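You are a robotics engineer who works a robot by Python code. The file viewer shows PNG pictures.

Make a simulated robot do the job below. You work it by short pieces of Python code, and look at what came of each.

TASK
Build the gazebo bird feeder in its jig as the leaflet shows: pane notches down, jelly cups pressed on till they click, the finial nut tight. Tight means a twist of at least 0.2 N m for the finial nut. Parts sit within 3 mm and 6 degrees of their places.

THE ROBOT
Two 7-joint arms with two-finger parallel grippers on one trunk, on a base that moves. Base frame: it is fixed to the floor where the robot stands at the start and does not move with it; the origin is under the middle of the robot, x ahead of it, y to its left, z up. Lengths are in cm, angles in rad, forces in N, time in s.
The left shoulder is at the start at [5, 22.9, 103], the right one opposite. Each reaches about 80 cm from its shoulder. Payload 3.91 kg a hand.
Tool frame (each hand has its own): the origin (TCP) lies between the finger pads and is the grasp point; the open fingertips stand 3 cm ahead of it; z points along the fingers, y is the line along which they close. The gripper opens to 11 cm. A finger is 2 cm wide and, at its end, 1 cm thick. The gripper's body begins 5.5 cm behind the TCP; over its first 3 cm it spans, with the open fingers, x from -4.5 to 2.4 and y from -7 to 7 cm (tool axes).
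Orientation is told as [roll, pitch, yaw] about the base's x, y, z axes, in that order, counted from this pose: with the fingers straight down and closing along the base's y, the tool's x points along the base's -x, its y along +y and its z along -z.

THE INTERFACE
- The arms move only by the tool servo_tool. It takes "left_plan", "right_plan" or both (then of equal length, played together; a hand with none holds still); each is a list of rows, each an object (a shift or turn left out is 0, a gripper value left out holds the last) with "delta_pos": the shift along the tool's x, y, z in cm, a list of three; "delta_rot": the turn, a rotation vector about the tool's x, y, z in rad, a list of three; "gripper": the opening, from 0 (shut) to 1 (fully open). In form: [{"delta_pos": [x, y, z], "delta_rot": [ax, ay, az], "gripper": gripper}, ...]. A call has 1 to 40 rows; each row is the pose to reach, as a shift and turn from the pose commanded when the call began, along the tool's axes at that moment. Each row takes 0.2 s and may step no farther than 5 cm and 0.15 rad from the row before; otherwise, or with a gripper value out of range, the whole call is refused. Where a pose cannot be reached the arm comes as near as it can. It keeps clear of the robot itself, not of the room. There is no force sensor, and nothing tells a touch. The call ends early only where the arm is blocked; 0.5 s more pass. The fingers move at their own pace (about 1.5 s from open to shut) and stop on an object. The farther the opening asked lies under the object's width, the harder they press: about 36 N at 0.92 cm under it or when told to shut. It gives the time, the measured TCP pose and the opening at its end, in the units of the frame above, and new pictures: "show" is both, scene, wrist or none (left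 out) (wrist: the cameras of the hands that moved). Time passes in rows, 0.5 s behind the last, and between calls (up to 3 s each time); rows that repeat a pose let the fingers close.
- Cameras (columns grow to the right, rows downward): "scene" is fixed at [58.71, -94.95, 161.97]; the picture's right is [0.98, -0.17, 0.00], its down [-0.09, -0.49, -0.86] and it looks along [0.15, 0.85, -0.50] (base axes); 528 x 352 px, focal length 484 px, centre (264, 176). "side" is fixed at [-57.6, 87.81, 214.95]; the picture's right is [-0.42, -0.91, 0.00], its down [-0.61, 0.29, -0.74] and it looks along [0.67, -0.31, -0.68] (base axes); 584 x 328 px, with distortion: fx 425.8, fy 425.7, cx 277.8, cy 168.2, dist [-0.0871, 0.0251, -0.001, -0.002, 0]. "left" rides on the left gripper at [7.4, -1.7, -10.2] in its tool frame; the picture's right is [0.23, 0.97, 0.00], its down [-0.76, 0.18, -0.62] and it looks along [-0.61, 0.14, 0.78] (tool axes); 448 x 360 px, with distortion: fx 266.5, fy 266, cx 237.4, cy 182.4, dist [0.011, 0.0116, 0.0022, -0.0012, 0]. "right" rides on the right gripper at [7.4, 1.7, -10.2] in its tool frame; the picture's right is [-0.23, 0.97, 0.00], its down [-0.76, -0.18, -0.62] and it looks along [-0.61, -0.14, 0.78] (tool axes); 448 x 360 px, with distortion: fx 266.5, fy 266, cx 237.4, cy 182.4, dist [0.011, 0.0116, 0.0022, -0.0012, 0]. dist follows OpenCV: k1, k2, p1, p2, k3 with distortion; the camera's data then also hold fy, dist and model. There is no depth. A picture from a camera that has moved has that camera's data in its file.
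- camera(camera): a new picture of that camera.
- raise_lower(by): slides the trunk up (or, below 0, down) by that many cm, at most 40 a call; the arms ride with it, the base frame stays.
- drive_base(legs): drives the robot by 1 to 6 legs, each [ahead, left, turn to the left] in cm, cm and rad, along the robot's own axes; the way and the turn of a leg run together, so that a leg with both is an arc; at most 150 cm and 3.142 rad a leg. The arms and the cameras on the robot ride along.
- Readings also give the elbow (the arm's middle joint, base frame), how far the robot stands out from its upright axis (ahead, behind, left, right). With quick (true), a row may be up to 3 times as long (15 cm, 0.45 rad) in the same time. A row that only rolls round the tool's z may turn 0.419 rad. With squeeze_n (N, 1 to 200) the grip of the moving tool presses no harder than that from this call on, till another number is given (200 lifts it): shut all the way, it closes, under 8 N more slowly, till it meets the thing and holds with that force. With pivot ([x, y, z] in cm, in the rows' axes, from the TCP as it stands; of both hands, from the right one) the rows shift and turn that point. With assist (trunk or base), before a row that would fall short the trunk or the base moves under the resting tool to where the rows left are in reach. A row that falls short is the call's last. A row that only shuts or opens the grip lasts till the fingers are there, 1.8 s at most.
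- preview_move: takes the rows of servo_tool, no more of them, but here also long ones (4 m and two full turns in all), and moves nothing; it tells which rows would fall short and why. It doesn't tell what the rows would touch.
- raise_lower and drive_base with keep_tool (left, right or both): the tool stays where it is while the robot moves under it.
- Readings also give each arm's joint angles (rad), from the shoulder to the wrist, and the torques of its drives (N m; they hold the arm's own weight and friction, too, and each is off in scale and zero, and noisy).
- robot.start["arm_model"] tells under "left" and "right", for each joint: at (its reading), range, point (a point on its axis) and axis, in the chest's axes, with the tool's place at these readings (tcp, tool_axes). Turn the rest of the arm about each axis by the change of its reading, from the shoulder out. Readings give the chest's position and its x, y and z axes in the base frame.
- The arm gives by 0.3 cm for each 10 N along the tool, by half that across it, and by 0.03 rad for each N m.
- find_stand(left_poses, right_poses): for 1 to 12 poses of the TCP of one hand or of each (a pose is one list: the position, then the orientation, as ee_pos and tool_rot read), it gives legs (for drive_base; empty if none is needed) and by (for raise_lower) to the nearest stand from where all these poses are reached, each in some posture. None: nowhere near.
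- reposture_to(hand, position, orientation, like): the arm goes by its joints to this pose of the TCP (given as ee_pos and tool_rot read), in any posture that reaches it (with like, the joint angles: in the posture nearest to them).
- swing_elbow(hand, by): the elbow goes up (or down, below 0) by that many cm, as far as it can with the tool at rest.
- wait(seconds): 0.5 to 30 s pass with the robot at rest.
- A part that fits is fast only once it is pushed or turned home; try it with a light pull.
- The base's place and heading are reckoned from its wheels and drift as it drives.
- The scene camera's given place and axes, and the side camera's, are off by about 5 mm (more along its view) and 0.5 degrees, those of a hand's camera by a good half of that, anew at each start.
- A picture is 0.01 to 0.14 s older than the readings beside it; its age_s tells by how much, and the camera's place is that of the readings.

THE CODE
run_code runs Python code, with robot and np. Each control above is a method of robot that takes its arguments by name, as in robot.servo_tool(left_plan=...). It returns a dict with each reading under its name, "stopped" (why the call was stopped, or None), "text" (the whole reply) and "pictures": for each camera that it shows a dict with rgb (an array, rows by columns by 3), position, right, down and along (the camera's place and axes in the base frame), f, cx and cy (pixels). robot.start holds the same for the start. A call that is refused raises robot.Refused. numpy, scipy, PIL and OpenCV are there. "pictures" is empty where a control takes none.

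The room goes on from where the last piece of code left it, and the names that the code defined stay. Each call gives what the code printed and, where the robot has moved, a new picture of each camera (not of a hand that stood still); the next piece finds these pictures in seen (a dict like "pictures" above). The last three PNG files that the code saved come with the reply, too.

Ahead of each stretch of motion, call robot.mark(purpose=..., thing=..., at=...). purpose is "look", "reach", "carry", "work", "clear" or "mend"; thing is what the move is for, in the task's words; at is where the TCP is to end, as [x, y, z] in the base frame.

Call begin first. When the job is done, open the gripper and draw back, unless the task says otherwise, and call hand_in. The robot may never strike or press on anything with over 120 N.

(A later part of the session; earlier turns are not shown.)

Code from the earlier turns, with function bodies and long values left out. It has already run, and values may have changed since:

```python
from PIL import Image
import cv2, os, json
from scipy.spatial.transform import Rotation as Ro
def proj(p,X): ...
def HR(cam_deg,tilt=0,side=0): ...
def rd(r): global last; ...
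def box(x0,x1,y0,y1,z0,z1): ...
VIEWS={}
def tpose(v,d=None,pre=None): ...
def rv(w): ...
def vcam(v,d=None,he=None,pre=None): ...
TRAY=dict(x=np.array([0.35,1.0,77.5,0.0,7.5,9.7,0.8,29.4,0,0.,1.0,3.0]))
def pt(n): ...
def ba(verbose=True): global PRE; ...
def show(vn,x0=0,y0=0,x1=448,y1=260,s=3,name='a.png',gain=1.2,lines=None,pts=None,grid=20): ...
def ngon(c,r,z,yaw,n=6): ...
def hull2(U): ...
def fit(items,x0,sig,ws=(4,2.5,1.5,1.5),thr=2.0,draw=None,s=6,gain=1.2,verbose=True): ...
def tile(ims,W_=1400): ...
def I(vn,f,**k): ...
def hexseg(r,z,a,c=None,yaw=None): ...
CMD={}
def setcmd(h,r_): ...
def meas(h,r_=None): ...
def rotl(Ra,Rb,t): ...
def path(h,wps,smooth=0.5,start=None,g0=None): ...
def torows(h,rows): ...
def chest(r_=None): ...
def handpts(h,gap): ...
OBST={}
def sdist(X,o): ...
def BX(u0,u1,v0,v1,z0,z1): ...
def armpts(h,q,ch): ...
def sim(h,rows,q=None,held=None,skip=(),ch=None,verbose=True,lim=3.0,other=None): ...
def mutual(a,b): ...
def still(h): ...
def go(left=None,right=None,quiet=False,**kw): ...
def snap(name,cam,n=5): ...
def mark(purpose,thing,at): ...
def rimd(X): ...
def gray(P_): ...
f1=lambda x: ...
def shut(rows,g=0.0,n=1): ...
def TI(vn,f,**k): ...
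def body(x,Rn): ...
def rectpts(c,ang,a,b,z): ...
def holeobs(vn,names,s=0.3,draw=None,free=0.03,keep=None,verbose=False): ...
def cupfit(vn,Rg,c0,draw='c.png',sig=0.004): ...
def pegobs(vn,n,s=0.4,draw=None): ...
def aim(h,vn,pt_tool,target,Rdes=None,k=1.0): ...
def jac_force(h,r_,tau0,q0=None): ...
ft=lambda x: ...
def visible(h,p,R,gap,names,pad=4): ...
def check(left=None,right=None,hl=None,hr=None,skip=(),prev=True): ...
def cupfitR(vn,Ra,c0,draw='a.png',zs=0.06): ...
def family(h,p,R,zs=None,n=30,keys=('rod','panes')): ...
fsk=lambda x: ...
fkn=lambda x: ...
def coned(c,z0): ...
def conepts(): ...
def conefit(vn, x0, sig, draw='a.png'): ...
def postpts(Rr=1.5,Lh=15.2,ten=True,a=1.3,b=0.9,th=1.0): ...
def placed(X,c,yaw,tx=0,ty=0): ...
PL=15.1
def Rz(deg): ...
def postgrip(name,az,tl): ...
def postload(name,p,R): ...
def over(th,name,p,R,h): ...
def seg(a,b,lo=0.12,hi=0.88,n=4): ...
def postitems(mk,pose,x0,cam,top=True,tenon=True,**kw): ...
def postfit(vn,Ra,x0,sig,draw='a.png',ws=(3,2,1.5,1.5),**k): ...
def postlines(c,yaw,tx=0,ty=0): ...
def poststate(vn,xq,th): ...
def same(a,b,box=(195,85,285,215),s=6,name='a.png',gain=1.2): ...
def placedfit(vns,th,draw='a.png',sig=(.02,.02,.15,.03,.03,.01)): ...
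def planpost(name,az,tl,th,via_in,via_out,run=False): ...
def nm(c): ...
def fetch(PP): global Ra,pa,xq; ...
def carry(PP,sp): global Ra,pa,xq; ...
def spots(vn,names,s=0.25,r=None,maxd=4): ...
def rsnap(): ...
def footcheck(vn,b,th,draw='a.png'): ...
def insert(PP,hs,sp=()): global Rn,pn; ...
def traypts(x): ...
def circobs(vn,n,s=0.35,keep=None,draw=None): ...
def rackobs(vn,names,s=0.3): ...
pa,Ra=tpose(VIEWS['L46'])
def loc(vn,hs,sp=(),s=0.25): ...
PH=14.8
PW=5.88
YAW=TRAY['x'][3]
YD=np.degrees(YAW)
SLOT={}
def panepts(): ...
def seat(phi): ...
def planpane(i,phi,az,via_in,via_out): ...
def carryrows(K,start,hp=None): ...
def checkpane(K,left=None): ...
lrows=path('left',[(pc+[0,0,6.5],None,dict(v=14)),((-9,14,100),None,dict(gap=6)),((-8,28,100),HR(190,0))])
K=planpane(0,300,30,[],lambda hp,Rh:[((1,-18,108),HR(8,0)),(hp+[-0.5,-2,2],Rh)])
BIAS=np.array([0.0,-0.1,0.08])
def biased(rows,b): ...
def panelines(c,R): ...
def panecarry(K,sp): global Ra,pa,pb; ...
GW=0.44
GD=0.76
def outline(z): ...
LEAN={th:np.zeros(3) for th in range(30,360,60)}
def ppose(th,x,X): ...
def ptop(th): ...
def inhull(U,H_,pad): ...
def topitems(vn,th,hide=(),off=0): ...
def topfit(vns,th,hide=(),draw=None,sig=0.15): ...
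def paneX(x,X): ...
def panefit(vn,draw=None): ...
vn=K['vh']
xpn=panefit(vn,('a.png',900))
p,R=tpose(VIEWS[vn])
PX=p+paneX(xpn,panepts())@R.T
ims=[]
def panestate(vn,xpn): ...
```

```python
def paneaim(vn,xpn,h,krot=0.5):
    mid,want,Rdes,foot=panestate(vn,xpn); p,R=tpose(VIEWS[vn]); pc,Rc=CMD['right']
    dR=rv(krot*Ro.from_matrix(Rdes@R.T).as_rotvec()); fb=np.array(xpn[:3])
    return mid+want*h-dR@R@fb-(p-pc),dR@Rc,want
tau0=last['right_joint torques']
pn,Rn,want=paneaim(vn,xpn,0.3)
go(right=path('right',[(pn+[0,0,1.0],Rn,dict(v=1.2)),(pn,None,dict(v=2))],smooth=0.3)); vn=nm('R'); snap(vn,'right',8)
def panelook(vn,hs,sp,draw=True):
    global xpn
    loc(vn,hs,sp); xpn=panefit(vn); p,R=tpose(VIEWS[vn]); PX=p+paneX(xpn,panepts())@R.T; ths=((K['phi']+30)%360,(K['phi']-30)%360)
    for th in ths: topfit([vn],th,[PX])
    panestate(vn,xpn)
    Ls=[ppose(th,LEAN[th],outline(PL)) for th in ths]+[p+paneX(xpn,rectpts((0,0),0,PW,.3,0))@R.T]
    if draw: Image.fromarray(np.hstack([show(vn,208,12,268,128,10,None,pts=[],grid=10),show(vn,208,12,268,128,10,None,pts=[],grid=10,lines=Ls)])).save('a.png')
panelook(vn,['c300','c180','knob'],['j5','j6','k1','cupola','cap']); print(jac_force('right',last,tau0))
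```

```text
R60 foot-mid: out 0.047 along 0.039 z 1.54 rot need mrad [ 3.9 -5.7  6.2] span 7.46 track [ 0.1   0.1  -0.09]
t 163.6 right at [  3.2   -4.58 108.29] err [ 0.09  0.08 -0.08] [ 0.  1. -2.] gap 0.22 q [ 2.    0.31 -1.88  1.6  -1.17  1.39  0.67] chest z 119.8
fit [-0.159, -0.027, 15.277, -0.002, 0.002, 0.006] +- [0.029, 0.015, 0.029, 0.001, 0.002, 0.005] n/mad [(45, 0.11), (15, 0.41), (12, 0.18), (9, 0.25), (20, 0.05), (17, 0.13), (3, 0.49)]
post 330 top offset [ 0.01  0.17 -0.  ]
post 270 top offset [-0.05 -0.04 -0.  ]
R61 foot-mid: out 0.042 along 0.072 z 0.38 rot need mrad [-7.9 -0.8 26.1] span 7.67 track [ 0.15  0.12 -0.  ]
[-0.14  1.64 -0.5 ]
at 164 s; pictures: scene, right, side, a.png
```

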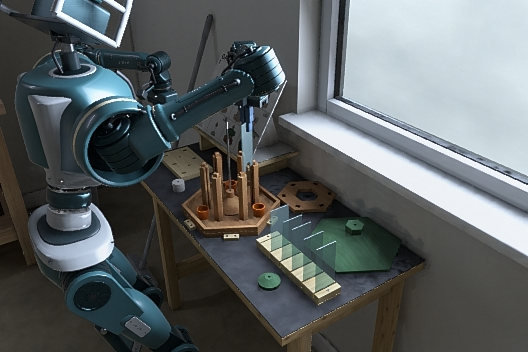

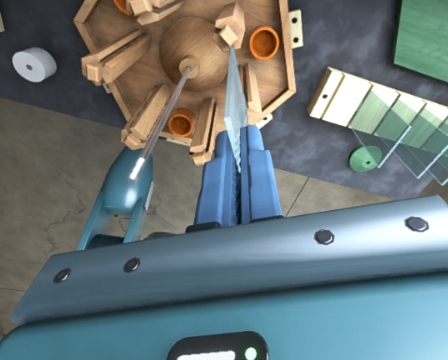

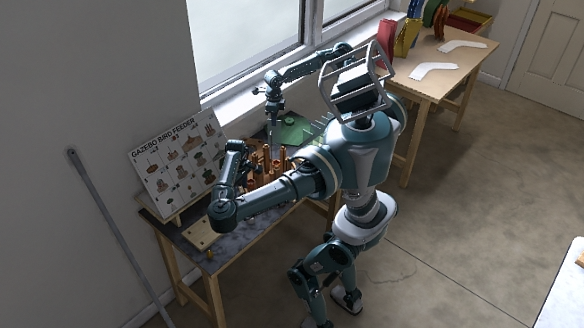

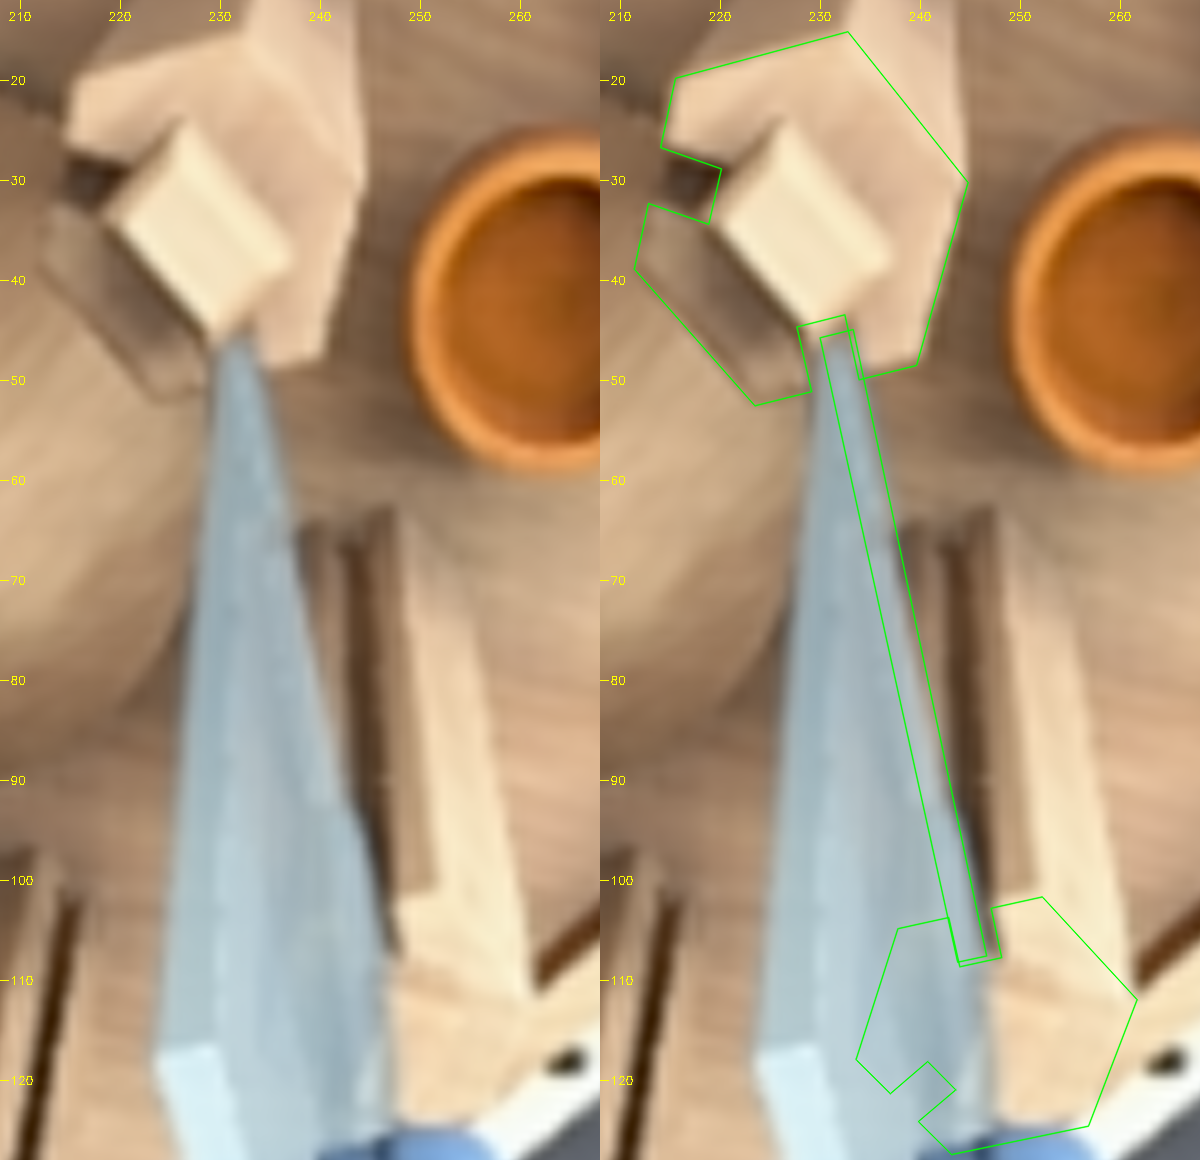

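```python
def paneaim(vn,xpn,h,krot=0.4,kyaw=1.0):
    mid,want,Rdes,foot=panestate(vn,xpn); p,R=tpose(VIEWS[vn]); pc,Rc=CMD['right']
    dR=rv(np.array([krot,krot,kyaw])*Ro.from_matrix(Rdes@R.T).as_rotvec()); fb=np.array(xpn[:3])
    return mid+[0,0,h]-dR@R@fb-(p-pc),dR@Rc,want
pn,Rn,want=paneaim(vn,xpn,-0.3,0.0)
go(right=path('right',[(pn+[0,0,0.6],Rn,dict(v=0.6,w=0.1)),(pn,None,dict(v=1.5))],smooth=0.3)); vn=nm('R'); snap(vn,'right',8)
panelook(vn,['c300','c180','knob'],['j5','j6','k1','cupola','cap']); print(jac_force('right',last,tau0))
```

```text
R61 foot-mid: out 0.042 along 0.072 z 0.38 rot need mrad [-7.9 -0.8 26.1] span 7.67 track [ 0.15  0.12 -0.  ]
t 164.8 right at [  3.01  -4.46 107.88] err [-0.02  0.19  0.18] [ 2. -2. -3.] gap 0.22 q [ 1.99  0.31 -1.88  1.62 -1.18  1.38  0.65] chest z 119.81
fit [-0.158, -0.026, 15.277, -0.002, 0.002, 0.003] +- [0.029, 0.014, 0.029, 0.001, 0.002, 0.004] n/mad [(45, 0.1), (15, 0.38), (13, 0.21), (9, 0.07), (20, 0.07), (17, 0.12), (3, 0.49)]
post 330 top offset [-0.01  0.06  0.01]
post 270 top offset [-0.09 -0.07 -0.  ]
R62 foot-mid: out -0.154 along -0.007 z -0.04 rot need mrad [ -4.2  -0.9 -11.5] span 7.64 track [0.01 0.16 0.26]
[-0.59  0.76 -4.46]
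at 165 s; pictures: scene, right, side, a.png
```

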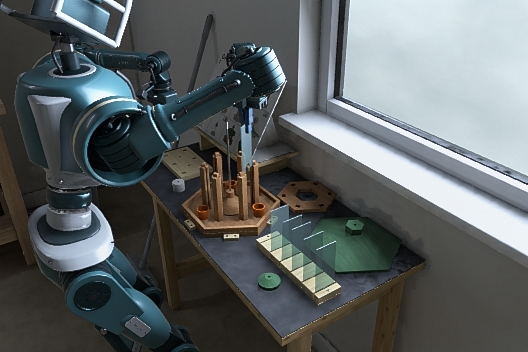

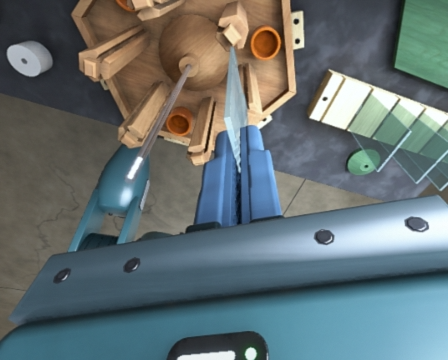

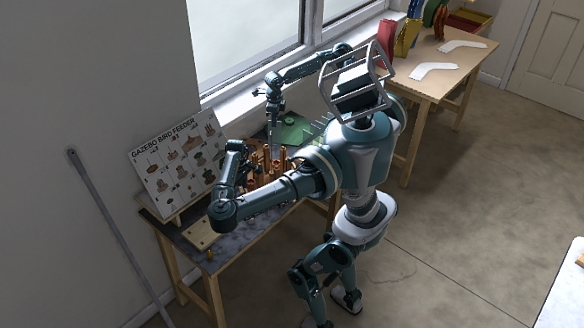

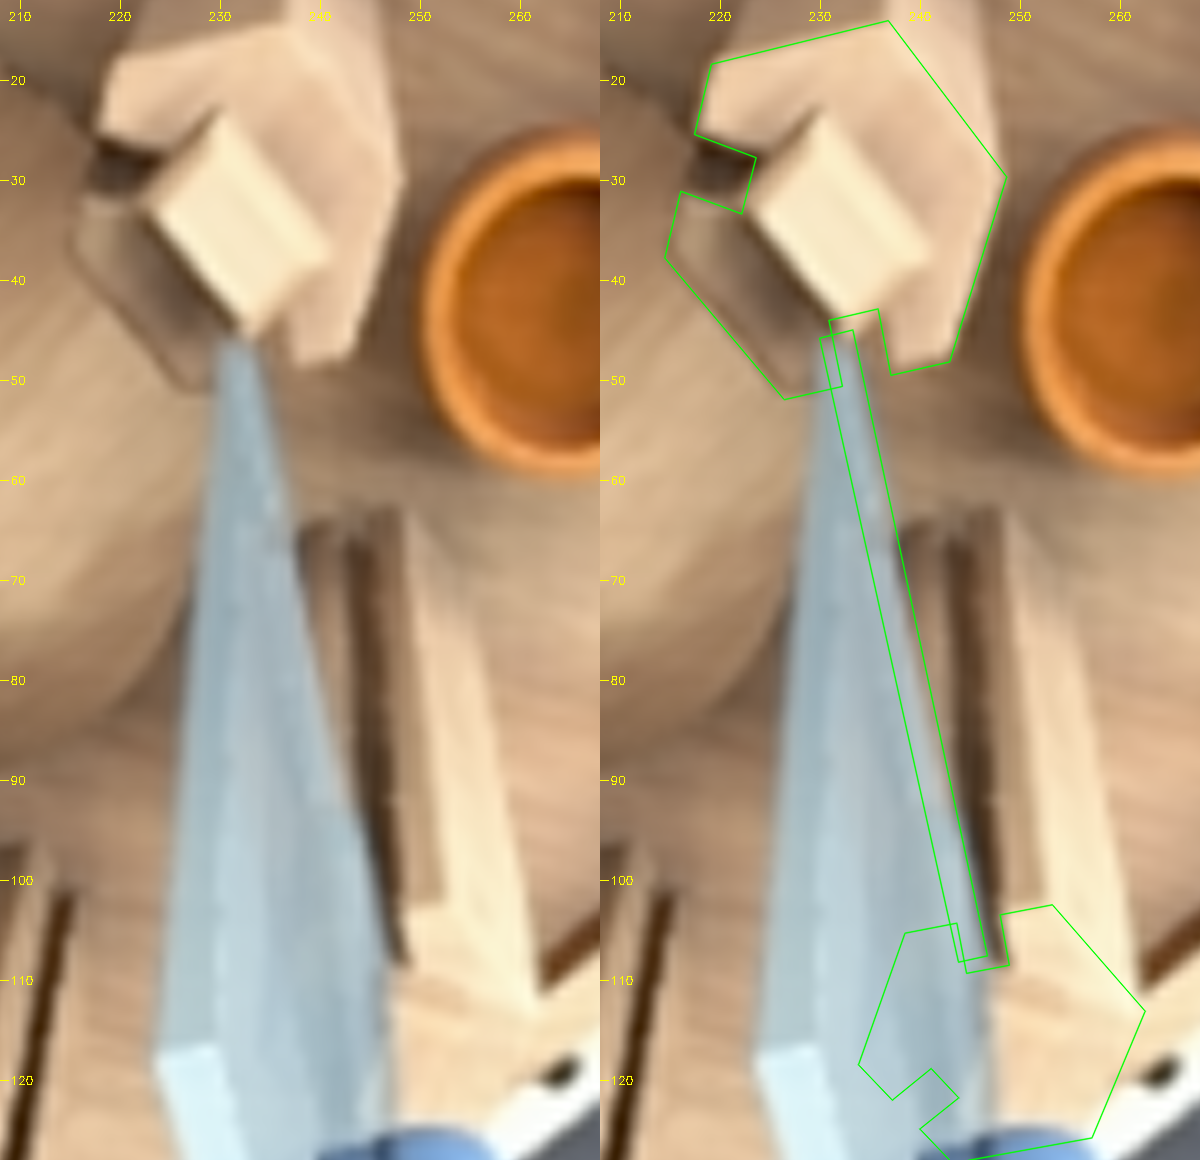

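```python
def nvec(phi): return np.array([np.cos(np.radians(phi)+YAW),np.sin(np.radians(phi)+YAW),0])
pc,Rc=CMD['right']; n_=nvec(300); Rn=rv(np.array([0,0,-0.012]))@Rc
mark('mend','pane',pc-[0,0,PL-0.3])
go(right=path('right',[(pc+[0,0,0.5],None,dict(v=2)),(pc+[0,0,0.5]+0.14*n_,Rn,dict(v=0.5)),(pc+0.14*n_,None,dict(v=1.5))],smooth=0.2)); vn=nm('R'); snap(vn,'right',8)
panelook(vn,['c300','c180','knob'],['j5','j6','k1','cupola','cap']); print(jac_force('right',last,tau0))
```

```text
t 166.4 right at [  3.17  -4.62 107.7 ] err [0.07 0.16 0.  ] [-0. -2. -2.] gap 0.22 q [ 1.98  0.31 -1.89  1.61 -1.18  1.38  0.66] chest z 119.8
fit [-0.165, -0.03, 15.276, -0.002, 0.002, 0.004] +- [0.03, 0.017, 0.029, 0.001, 0.002, 0.005] n/mad [(45, 0.13), (13, 0.34), (13, 0.39), (9, 0.34), (20, 0.03), (17, 0.12), (3, 0.61)]
post 330 top offset [0.05 0.07 0.  ]
post 270 top offset [-0.21 -0.1   0.  ]
R63 foot-mid: out 0.025 along 0.070 z -0.35 rot need mrad [-2.3 -3.7 -9.3] span 7.82 track [ 0.09  0.18 -0.05]
[-0.64  1.67  0.47]
at 166 s; pictures: scene, right, side, a.png
```

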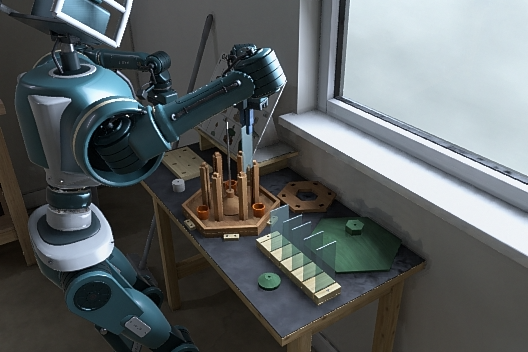

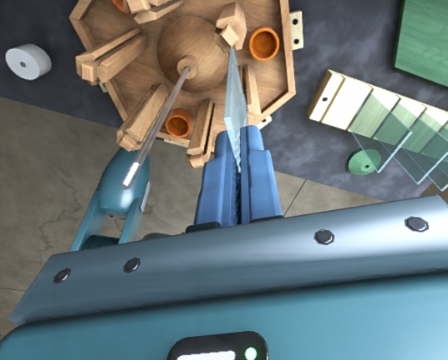

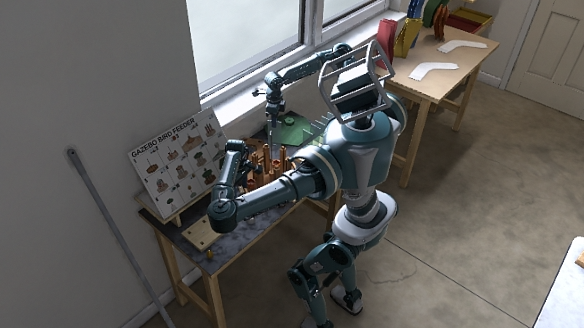

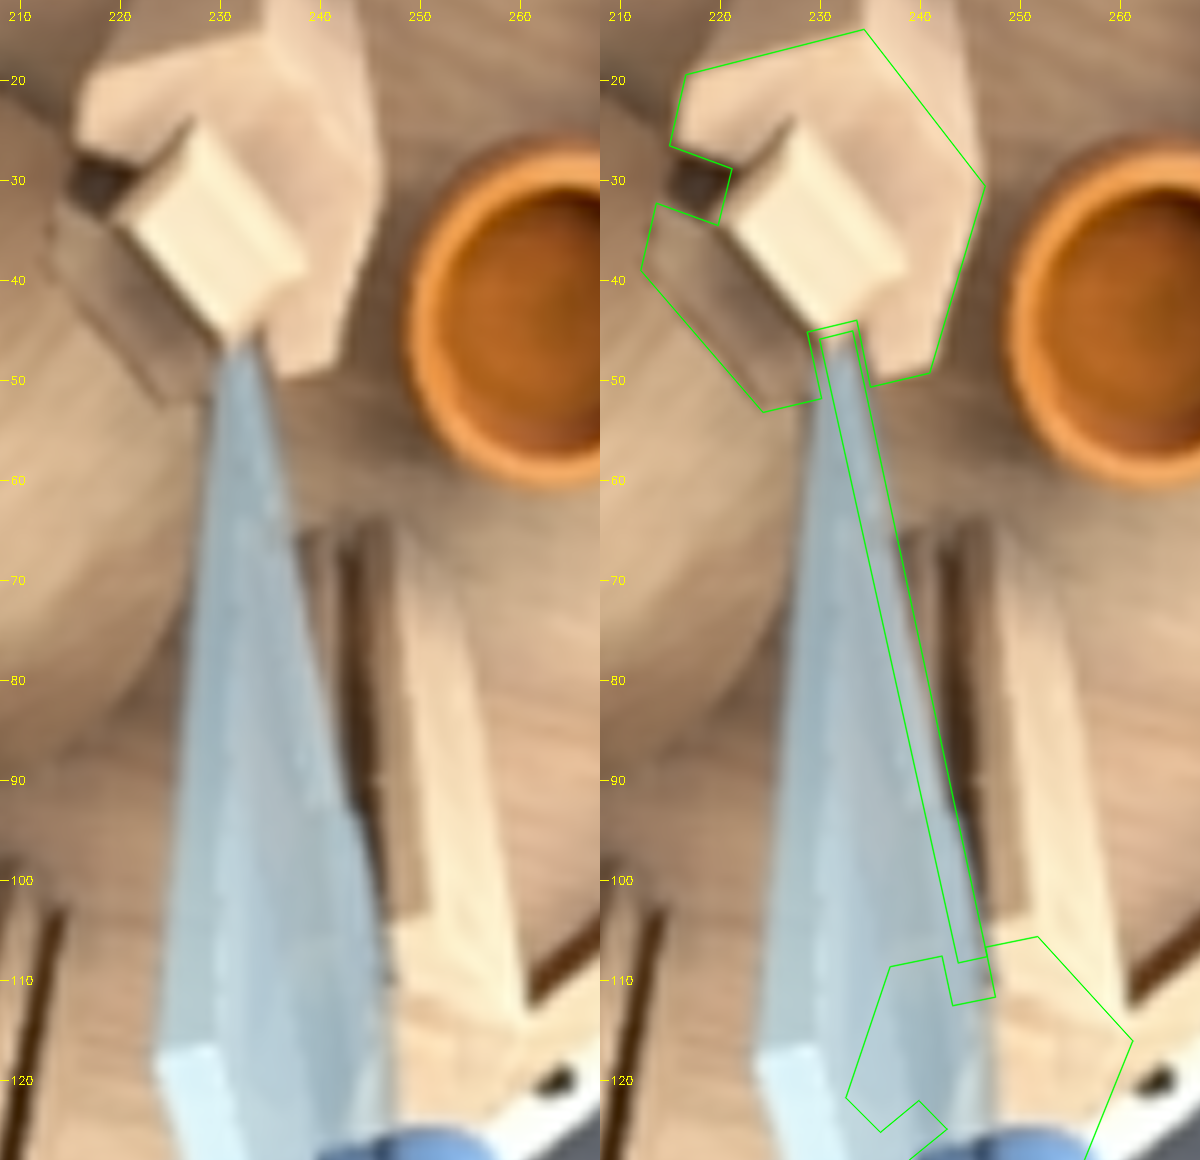

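```python
def paneseat(vn):
    p,R=tpose(VIEWS[vn]); foot=p+R@np.array(xpn[:3]); return CMD['right'][0]+seat(K['phi'])-foot
pf=paneseat(vn); pc=CMD['right'][0]; print(pf-pc); mark('carry','pane',pf)
go(right=path('right',[(pc+(pf-pc)*0.49,None,dict(v=6))],smooth=0.3)); F=jac_force('right',last,tau0); print(F)
e=meas('right')[0]-CMD['right'][0]
if e[2]<0.2 and F[2]>-6:
    go(right=path('right',[(pf+[0,0,0.6],None,dict(v=7)),(pf-[0,0,0.2],None,dict(v=2))],smooth=0.3)); vn=nm('R'); snap(vn,'right',6); print(jac_force('right',last,tau0))
    show(vn,name='a.png',pts=[pt(n) for n in ('c300','c180','knob','j5','j6','k1')])
```

```text
[  0.     0.   -14.74]
t 168.2 right at [  3.25  -4.48 100.35] err [ 0.15  0.3  -0.12] [ 0.  1. -1.] gap 0.22 q [ 1.89  0.29 -1.98  1.64 -1.27  1.25  0.69] chest z 119.52
[-2.22 -0.18 -0.42]
t 170.1 right at [ 3.16 -4.69 92.95] err [0.06 0.08 0.2 ] [ 1.  2. -1.] gap 0.22 q [ 1.76  0.26 -2.06  1.6  -1.39  1.13  0.72] chest z 119.53
[-2.75  1.26 -3.49]
at 170 s; pictures: scene, right, side, a.png
```

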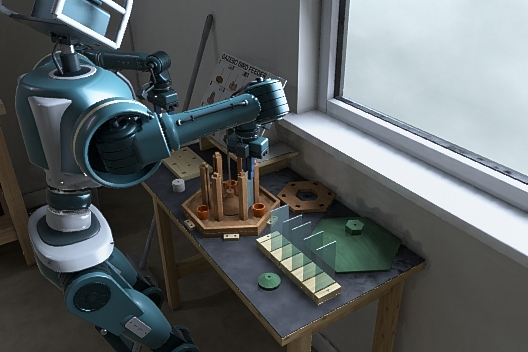

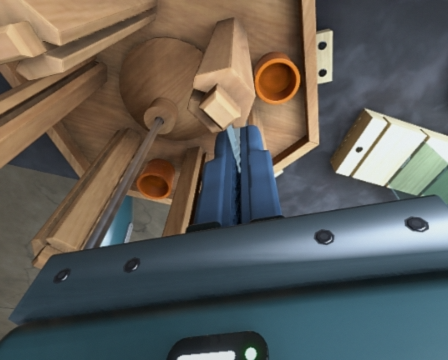

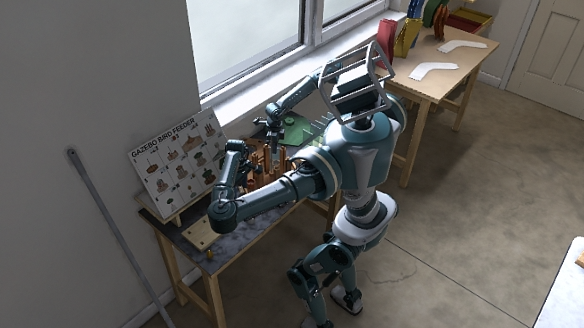

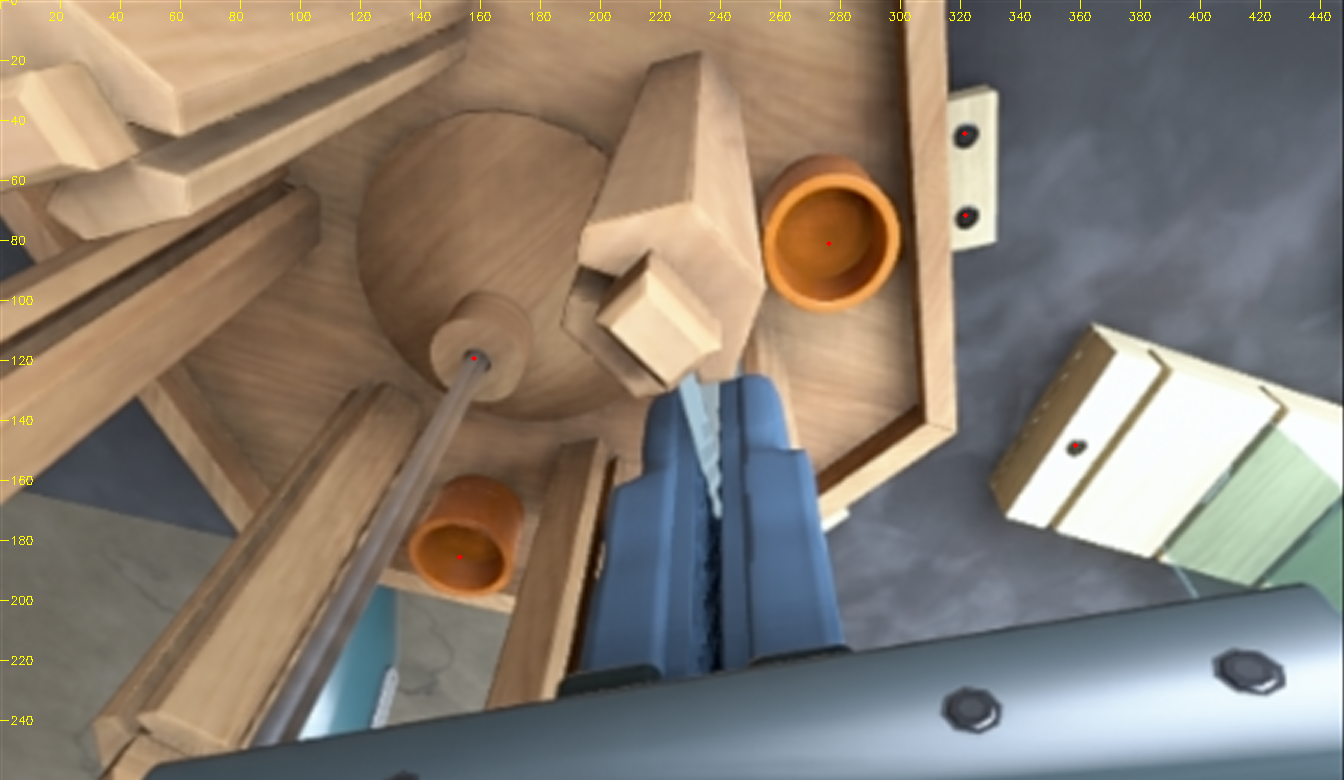

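```python
def panerelease(vn,hs,sp):
    loc(vn,hs,sp); p,R=tpose(VIEWS[vn]); print('foot - seat',p+R@np.array(xpn[:3])-seat(K['phi']))
    pc,Rc=CMD['right']; mark('clear','pane',pc+[0,0,7]); go(right=[(pc+[0,0,0.15],Rc,0.0),(pc+[0,0,0.15],Rc,1.8/11)],quiet=True)
    OBST['K%d'%K['phi']]=('box',seat(K['phi'])+[0,0,7.4],Rz(K['phi']+YD),np.array([.15,2.95,7.4]))
def panefetch(K):
    mark('reach','pane',K['gp']); go(right=biased(K['r1'],BIAS)); go(right=[(*CMD['right'],0.0)],squeeze_n=20,quiet=True); K['vg']=nm('R'); snap(K['vg'],'right',6); OBST.pop('k%d'%K['i']); print('gap',last['right_finger_gap'])
    return show(K['vg'],s=2,name='c.png',pts=[pt(n) for n in ('k1','k2','cap','j7','j8')],lines=panelines(SLOT[K['i']]-[0,0,PH],Rz(YD)))
def carryrows(K,start,hp=None):
    hp=K['hp'] if hp is None else hp; g=start[0]
    return path('right',[(g+[0,0,3],None,dict(v=7)),(g+[0,0,8],None)]+K['via_out'](hp,K['Rh'])+[(hp+[0,0,1.8],K['Rh'],dict(v=14)),(hp,None,dict(v=4))],start=start,g0=0)
def panecarry(K,sp):
    global pa,Ra,pb
    vn=K['vg']; vis=visible('right',*tpose(VIEWS[vn]),0.3,sp); spots(vn,list(vis),0.35); ba(False); pa,Ra=tpose(VIEWS[vn])
    pb=Ra.T@(SLOT[K['i']]-[0,0,PH]-pa); K['pitch']=(Ra.T@[0,0,1.])[0]; print('track',pa-CMD['right'][0],'foot in hand',pb,'up',Ra.T@[0,0,1.]*1e3)
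    pb[1]=0; hp=seat(K['phi'])+[0,0,PL+1.4]-K['Rh']@pb+[-0.1,-0.12,0.08]
    mark('carry','pane',hp-[0,0,PL+1.4]); go(right=carryrows(K,CMD['right'],hp)); K['vh']=nm('R'); snap(K['vh'],'right',8)
    al=['c60','c180','c300','knob','k1','k2','cap','cupola','sh1','r1']+['j%d'%i for i in range(1,9)]+['g%d'%a for a in range(30,360,60)]
    vis=visible('right',*tpose(VIEWS[K['vh']]),0.3,al); print(vis); show(K['vh'],name='b.png',pts=[pt(n) for n in vis])
panerelease(vn,['c300','c180','knob'],['j5','j6','k1'])
pc=CMD['right'][0]
K=planpane(1,240,-30,[(pc+[0,0,6],None,dict(v=12)),((2.5,-13,101),HR(20,0))],lambda hp,Rh:[((-1,-19,108),HR(-10,0)),(hp+[-0.5,-2,2.2],Rh)])
checkpane(K)
```

```text
foot - seat [ 0.04 -0.03  0.05]
right 14 rows; ik err 0.01@0 margin(joint,row) (0.34, 3, 12) q [ 1.85  0.86 -2.23  1.91 -1.53  1.1   0.98] elbow [-17. -46. 124.] 
   near: {'rod/hand': (1.1, 0), 'P330/hand': (1.5, 1), 'P270/hand': (1.2, 2), 'K300/hand': (0.6, 1), 'k1/hand': (0.5, 12), 'k2/hand': (2.0, 13)}
   arms apart (23.3, 1)
   preview every row is in reach
right 15 rows; ik err 0.01@12 margin(joint,row) (0.39, 3, 3) q [ 2.17  0.34 -1.95  1.85 -1.06  1.29  1.85] elbow [-12. -32. 136.] 
   near: {'P270/load': (0.5, 14), 'P210/load': (0.5, 14), 'K300/load': (2.2, 14)}
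   arms apart (22.5, 14)
right 7 rows; ik err 0.01@0 margin(joint,row) (0.39, 3, 6) q [ 1.89  0.24 -2.18  1.86 -1.39  0.99  2.  ] elbow [ -8. -30. 128.] 
   near: {'rod/hand': (1.0, 6)}
   arms apart (22.0, 4)
at 171 s; pictures: scene, right, side
```

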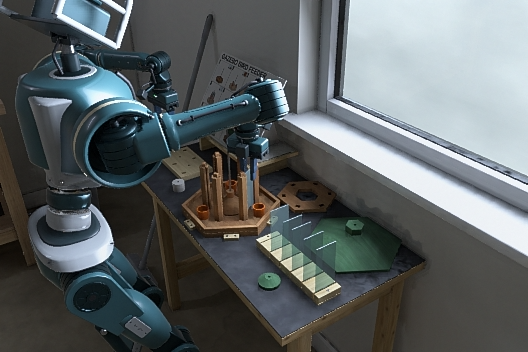

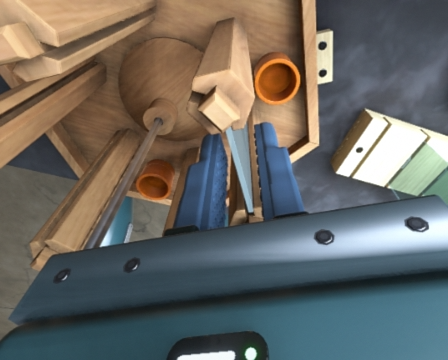

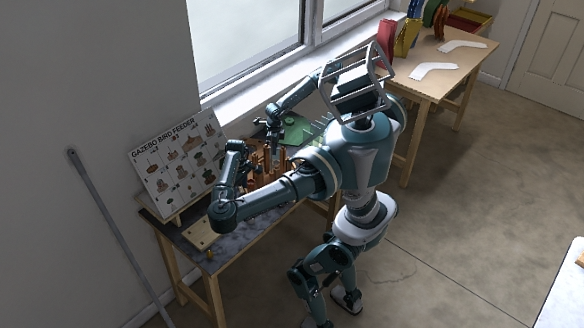

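```python
import inspect
print(K['i'],K['phi'],K['az'],len(K['r1']))
panefetch(K)
```

```text
1 240 -30 14
t 174.1 right at [  0.36 -25.22  91.78] err [ 0.16  0.14 -0.03] [-5.  1.  0.] gap 2.42 q [ 1.83  0.87 -2.19  1.9  -1.55  1.12  0.98] chest z 119.73
gap 0.24
at 175 s; pictures: scene, right, side, c.png
```

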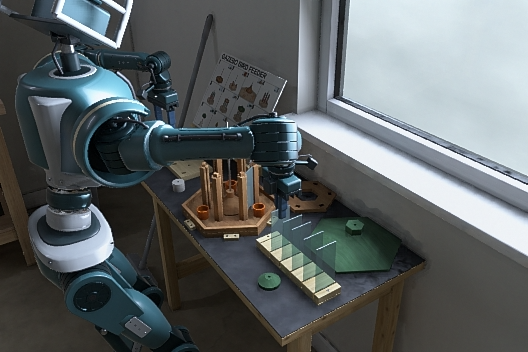

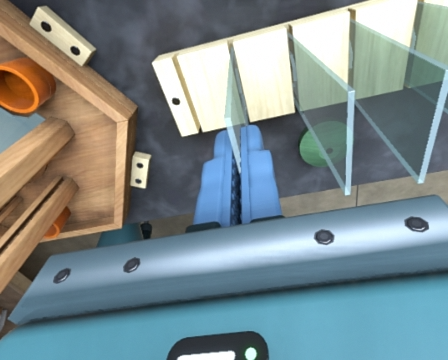

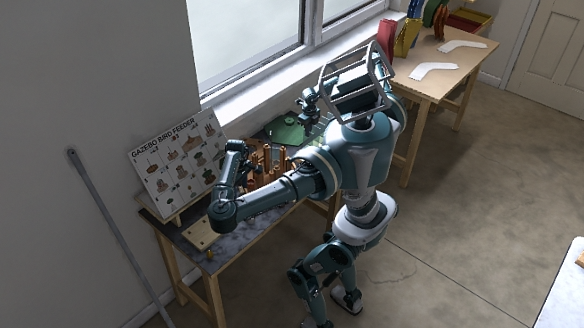

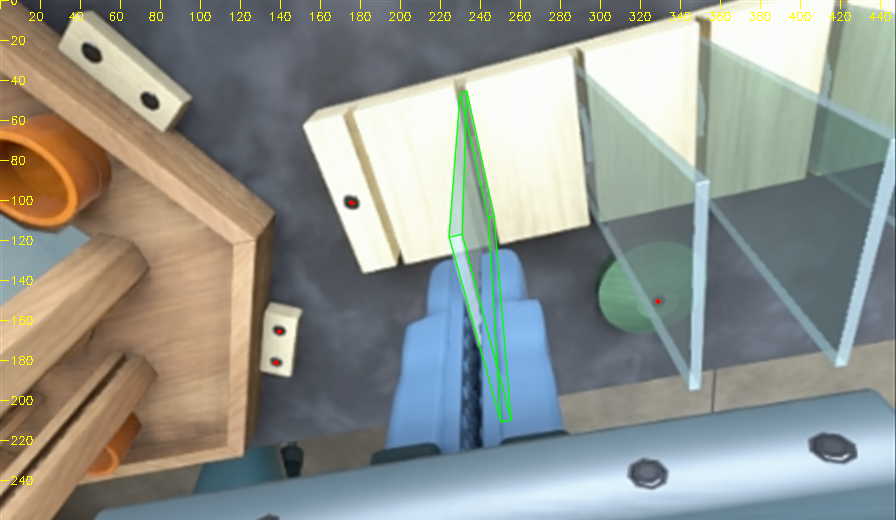

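```python
panecarry(K,['k1','j7','j8'])
```

```text
track [0.14 0.15 0.03] foot in hand [-0.17 -0.03 15.31] up [   1.97    5.45 -999.98]
t 178.4 right at [ -3.28  -4.59 109.58] err [0.08 0.2  0.07] [ 2.  1. -0.] gap 0.25 q [ 2.14  0.35 -1.92  1.85 -1.08  1.32  1.86] chest z 119.63
{'c60': [128, 74], 'c180': [241, 107], 'knob': [190, 64], 'cupola': [151, 172], 'sh1': [44, 76], 'r1': [81, 171], 'j1': [111, 82], 'j2': [103, 66], 'j7': [295, 36], 'j8': [293, 17]}
at 178 s; pictures: scene, right, side, b.png
```

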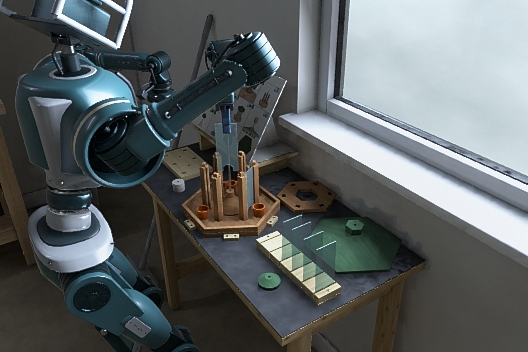

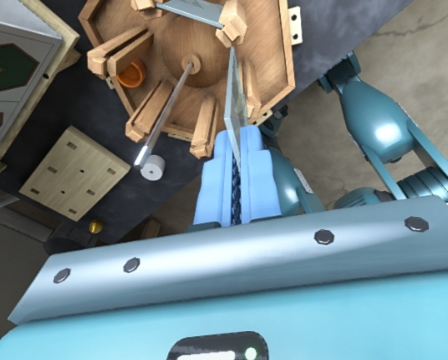

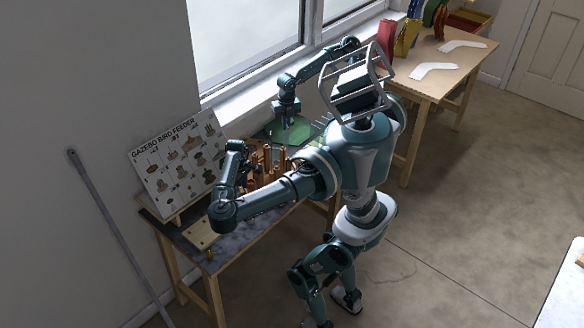

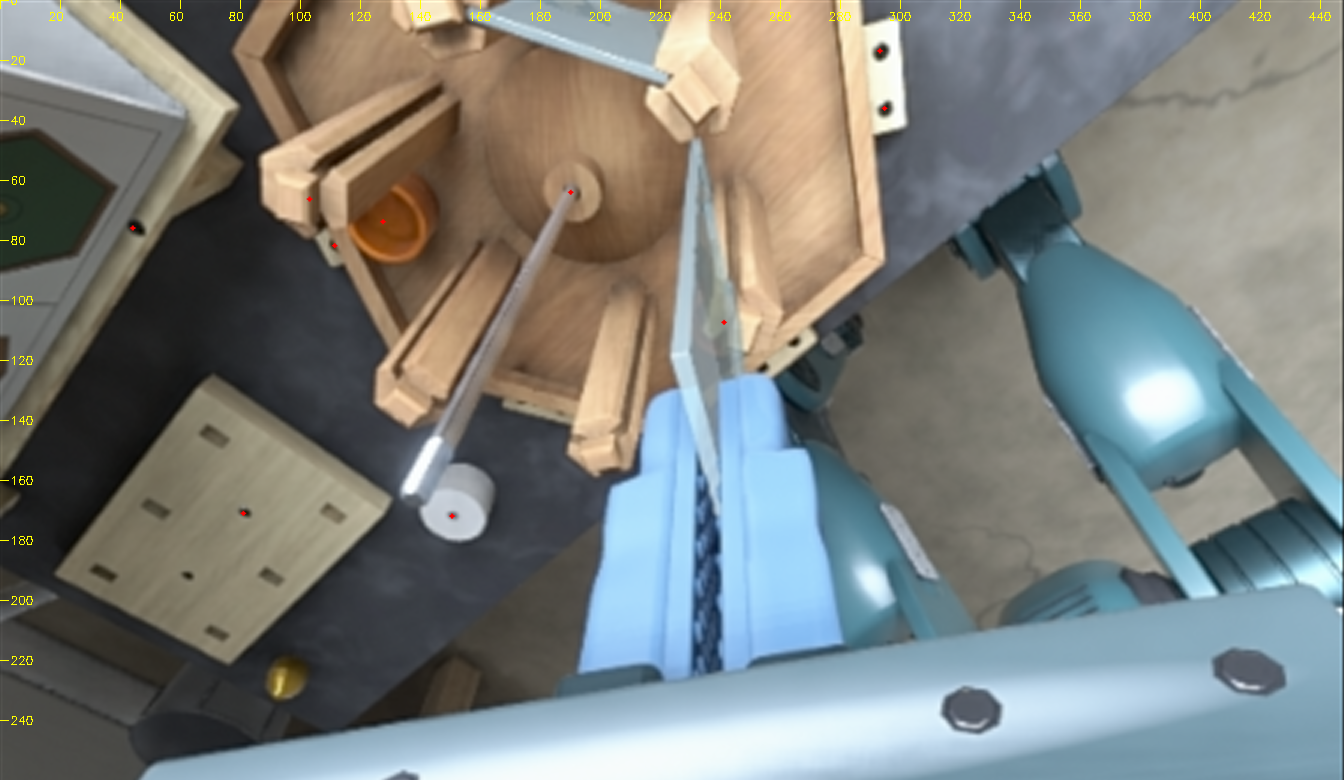

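```python
print({k:np.round(v,3) for k,v in LEAN.items()})
panelook(K['vh'],[],['cupola','r1','j7','j8'])
print(xpn)
```

```text
{30: array([0., 0., 0.]), 90: array([-0.02, -0.12, -0.01]), 150: array([ 0.01, -0.04,  0.  ]), 210: array([ 0.1 , -0.02,  0.  ]), 270: array([-0.21, -0.1 ,  0.  ]), 330: array([0.05, 0.07, 0.  ])}
fit [-0.202, -0.031, 15.31, -0.002, 0.002, 0.001] +- [0.03, 0.016, 0.029, 0.001, 0.002, 0.005] n/mad [(45, 0.13), (15, 0.37), (13, 0.44), (9, 0.24), (20, 0.17), (20, 0.28), (3, 0.73)]
post 270 top offset [-0.   -0.01 -0.  ]
post 210 top offset [ 0.18 -0.07 -0.01]
R66 foot-mid: out -0.141 along -0.187 z 1.54 rot need mrad [-1.9  5.4 -4.2] span 7.32 track [0.1  0.23 0.06]
[-0.2  -0.03 15.31 -0.    0.    0.  ]
at 178 s; pictures: a.png
```

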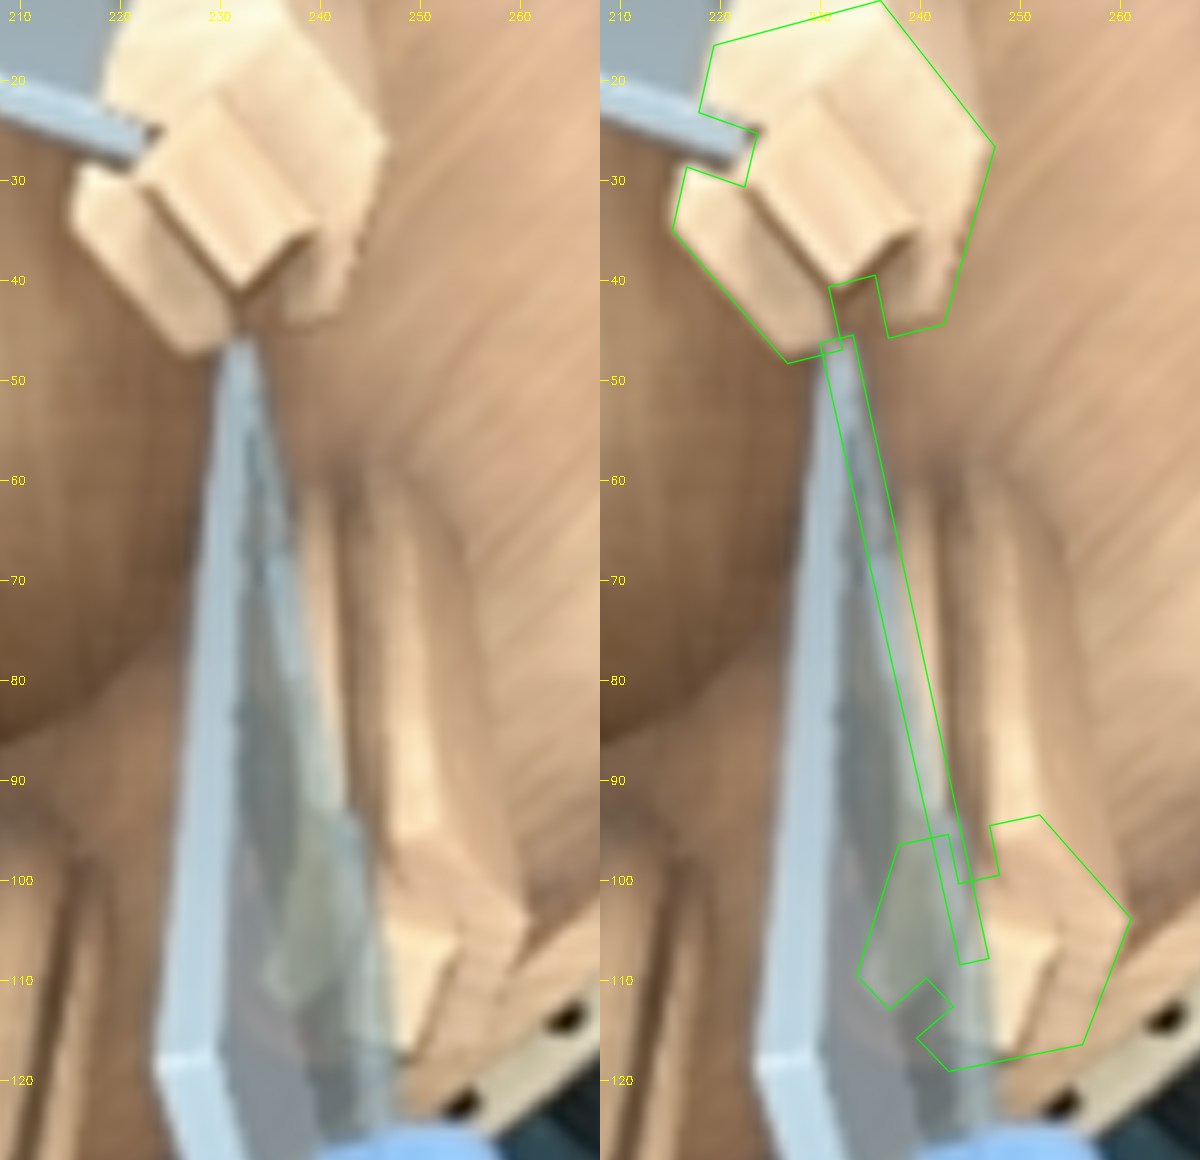

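```python
vn=K['vh']; p,R=tpose(VIEWS[vn]); PX=p+paneX(xpn,panepts())@R.T
for it in range(2):
    topfit([vn],270,[PX],draw='b.png'); 
panestate(vn,xpn)
Ls=[ppose(th,LEAN[th],outline(PL)) for th in (210,270)]+[p+paneX(xpn,rectpts((0,0),0,PW,.3,0))@R.T]
Image.fromarray(np.hstack([show(vn,208,2,268,128,9,None,pts=[],grid=10),show(vn,208,2,268,128,9,None,pts=[],grid=10,lines=Ls)])).save('a.png')
```

```text
post 270 top offset [ 0.05 -0.01 -0.01]
post 270 top offset [ 0.05 -0.01 -0.01]
R66 foot-mid: out -0.128 along -0.214 z 1.54 rot need mrad [-1.7  7.4 -0.7] span 7.37 track [0.1  0.23 0.06]
at 178 s; pictures: b.png, a.png
```

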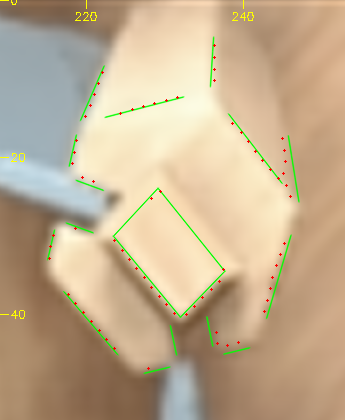

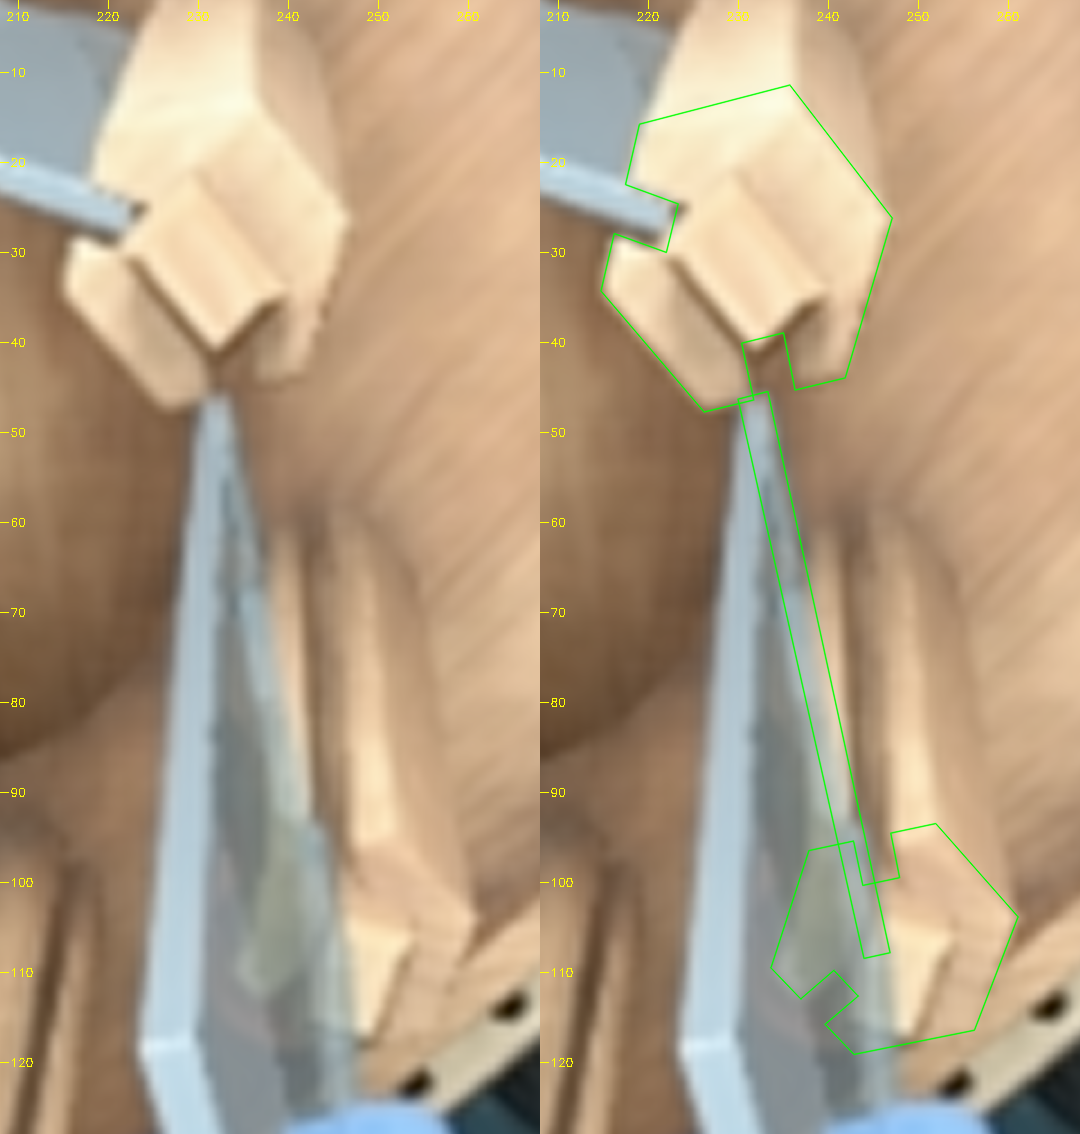

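```python
def paneenter(vn,krot=0.4,kyaw=0.7,dout=-0.02,dal=0):
    global tau0,want
    pn,Rn,want=paneaim(vn,xpn,1.15,krot,kyaw); n=nvec(K['phi']); t=np.cross([0,0,1],n); pn=pn+dout*n+dal*t
    tau0=np.array(last['right_joint_torques']) if 'right_joint_torques' in last else None
    go(right=path('right',[(pn,Rn,dict(v=2)),(pn-want*1.45,None,dict(v=2))],g0=0)); K['ve']=nm('R'); snap(K['ve'],'right',8)
    print('force',jac_force('right',last,tau0))
print([k for k in last.keys()]); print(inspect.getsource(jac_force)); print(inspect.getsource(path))
```

```text
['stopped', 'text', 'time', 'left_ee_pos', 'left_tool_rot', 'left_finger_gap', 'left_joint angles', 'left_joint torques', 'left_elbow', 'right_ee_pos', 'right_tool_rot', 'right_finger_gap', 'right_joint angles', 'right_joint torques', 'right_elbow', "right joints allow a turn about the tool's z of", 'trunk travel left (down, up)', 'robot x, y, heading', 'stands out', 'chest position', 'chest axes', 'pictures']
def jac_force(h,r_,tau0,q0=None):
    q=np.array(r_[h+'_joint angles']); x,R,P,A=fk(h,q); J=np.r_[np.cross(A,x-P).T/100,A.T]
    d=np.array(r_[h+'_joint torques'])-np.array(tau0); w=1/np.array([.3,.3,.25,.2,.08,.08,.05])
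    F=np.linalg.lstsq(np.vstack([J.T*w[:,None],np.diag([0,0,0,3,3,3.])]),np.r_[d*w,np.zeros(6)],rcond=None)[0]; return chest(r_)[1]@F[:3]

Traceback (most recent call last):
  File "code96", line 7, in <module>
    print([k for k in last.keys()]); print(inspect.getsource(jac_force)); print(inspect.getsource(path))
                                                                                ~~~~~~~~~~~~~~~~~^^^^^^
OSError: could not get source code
at 178 s; pictures: none, as the robot has not moved
```

```python
def paneenter(vn,krot=0.4,kyaw=0.7,dout=-0.02,dal=0):
    global tau0,want
    pn,Rn,want=paneaim(vn,xpn,1.15,krot,kyaw); n=nvec(K['phi']); t=np.cross([0,0,1],n); pn=pn+dout*n+dal*t
    tau0=np.array(last['right_joint torques'])
    go(right=path('right',[(pn,Rn,dict(v=2)),(pn-want*1.45,None,dict(v=2))],g0=0)); K['ve']=nm('R'); snap(K['ve'],'right',8)
    print('force',jac_force('right',last,tau0))
paneenter(K['vh'])
panelook(K['ve'],[],['cupola','r1','j7','j8'])
print(xpn)
```

```text
R66 foot-mid: out -0.128 along -0.214 z 1.54 rot need mrad [-1.7  7.4 -0.7] span 7.37 track [0.1  0.23 0.06]
t 180.3 right at [ -3.17  -4.77 107.68] err [0.02 0.21 0.01] [ 3. -2.  2.] gap 0.25 q [ 2.12  0.35 -1.96  1.87 -1.11  1.27  1.87] chest z 119.53
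force [0.82 0.67 0.02]
fit [-0.211, -0.033, 15.308, -0.003, 0.002, -0.003] +- [0.029, 0.018, 0.029, 0.001, 0.002, 0.005] n/mad [(45, 0.14), (15, 0.3), (7, 0.96), (9, 0.09), (20, 0.16), (20, 0.33), (3, 1.11)]
post 270 top offset [ 0.23 -0.12 -0.01]
post 210 top offset [ 0.21 -0.08 -0.02]
R67 foot-mid: out -0.001 along -0.092 z -0.33 rot need mrad [ 2.7 14.6 -7.6] span 7.54 track [0.09 0.19 0.03]
[-0.21 -0.03 15.31 -0.    0.   -0.  ]
at 180 s; pictures: scene, right, side, a.png
```

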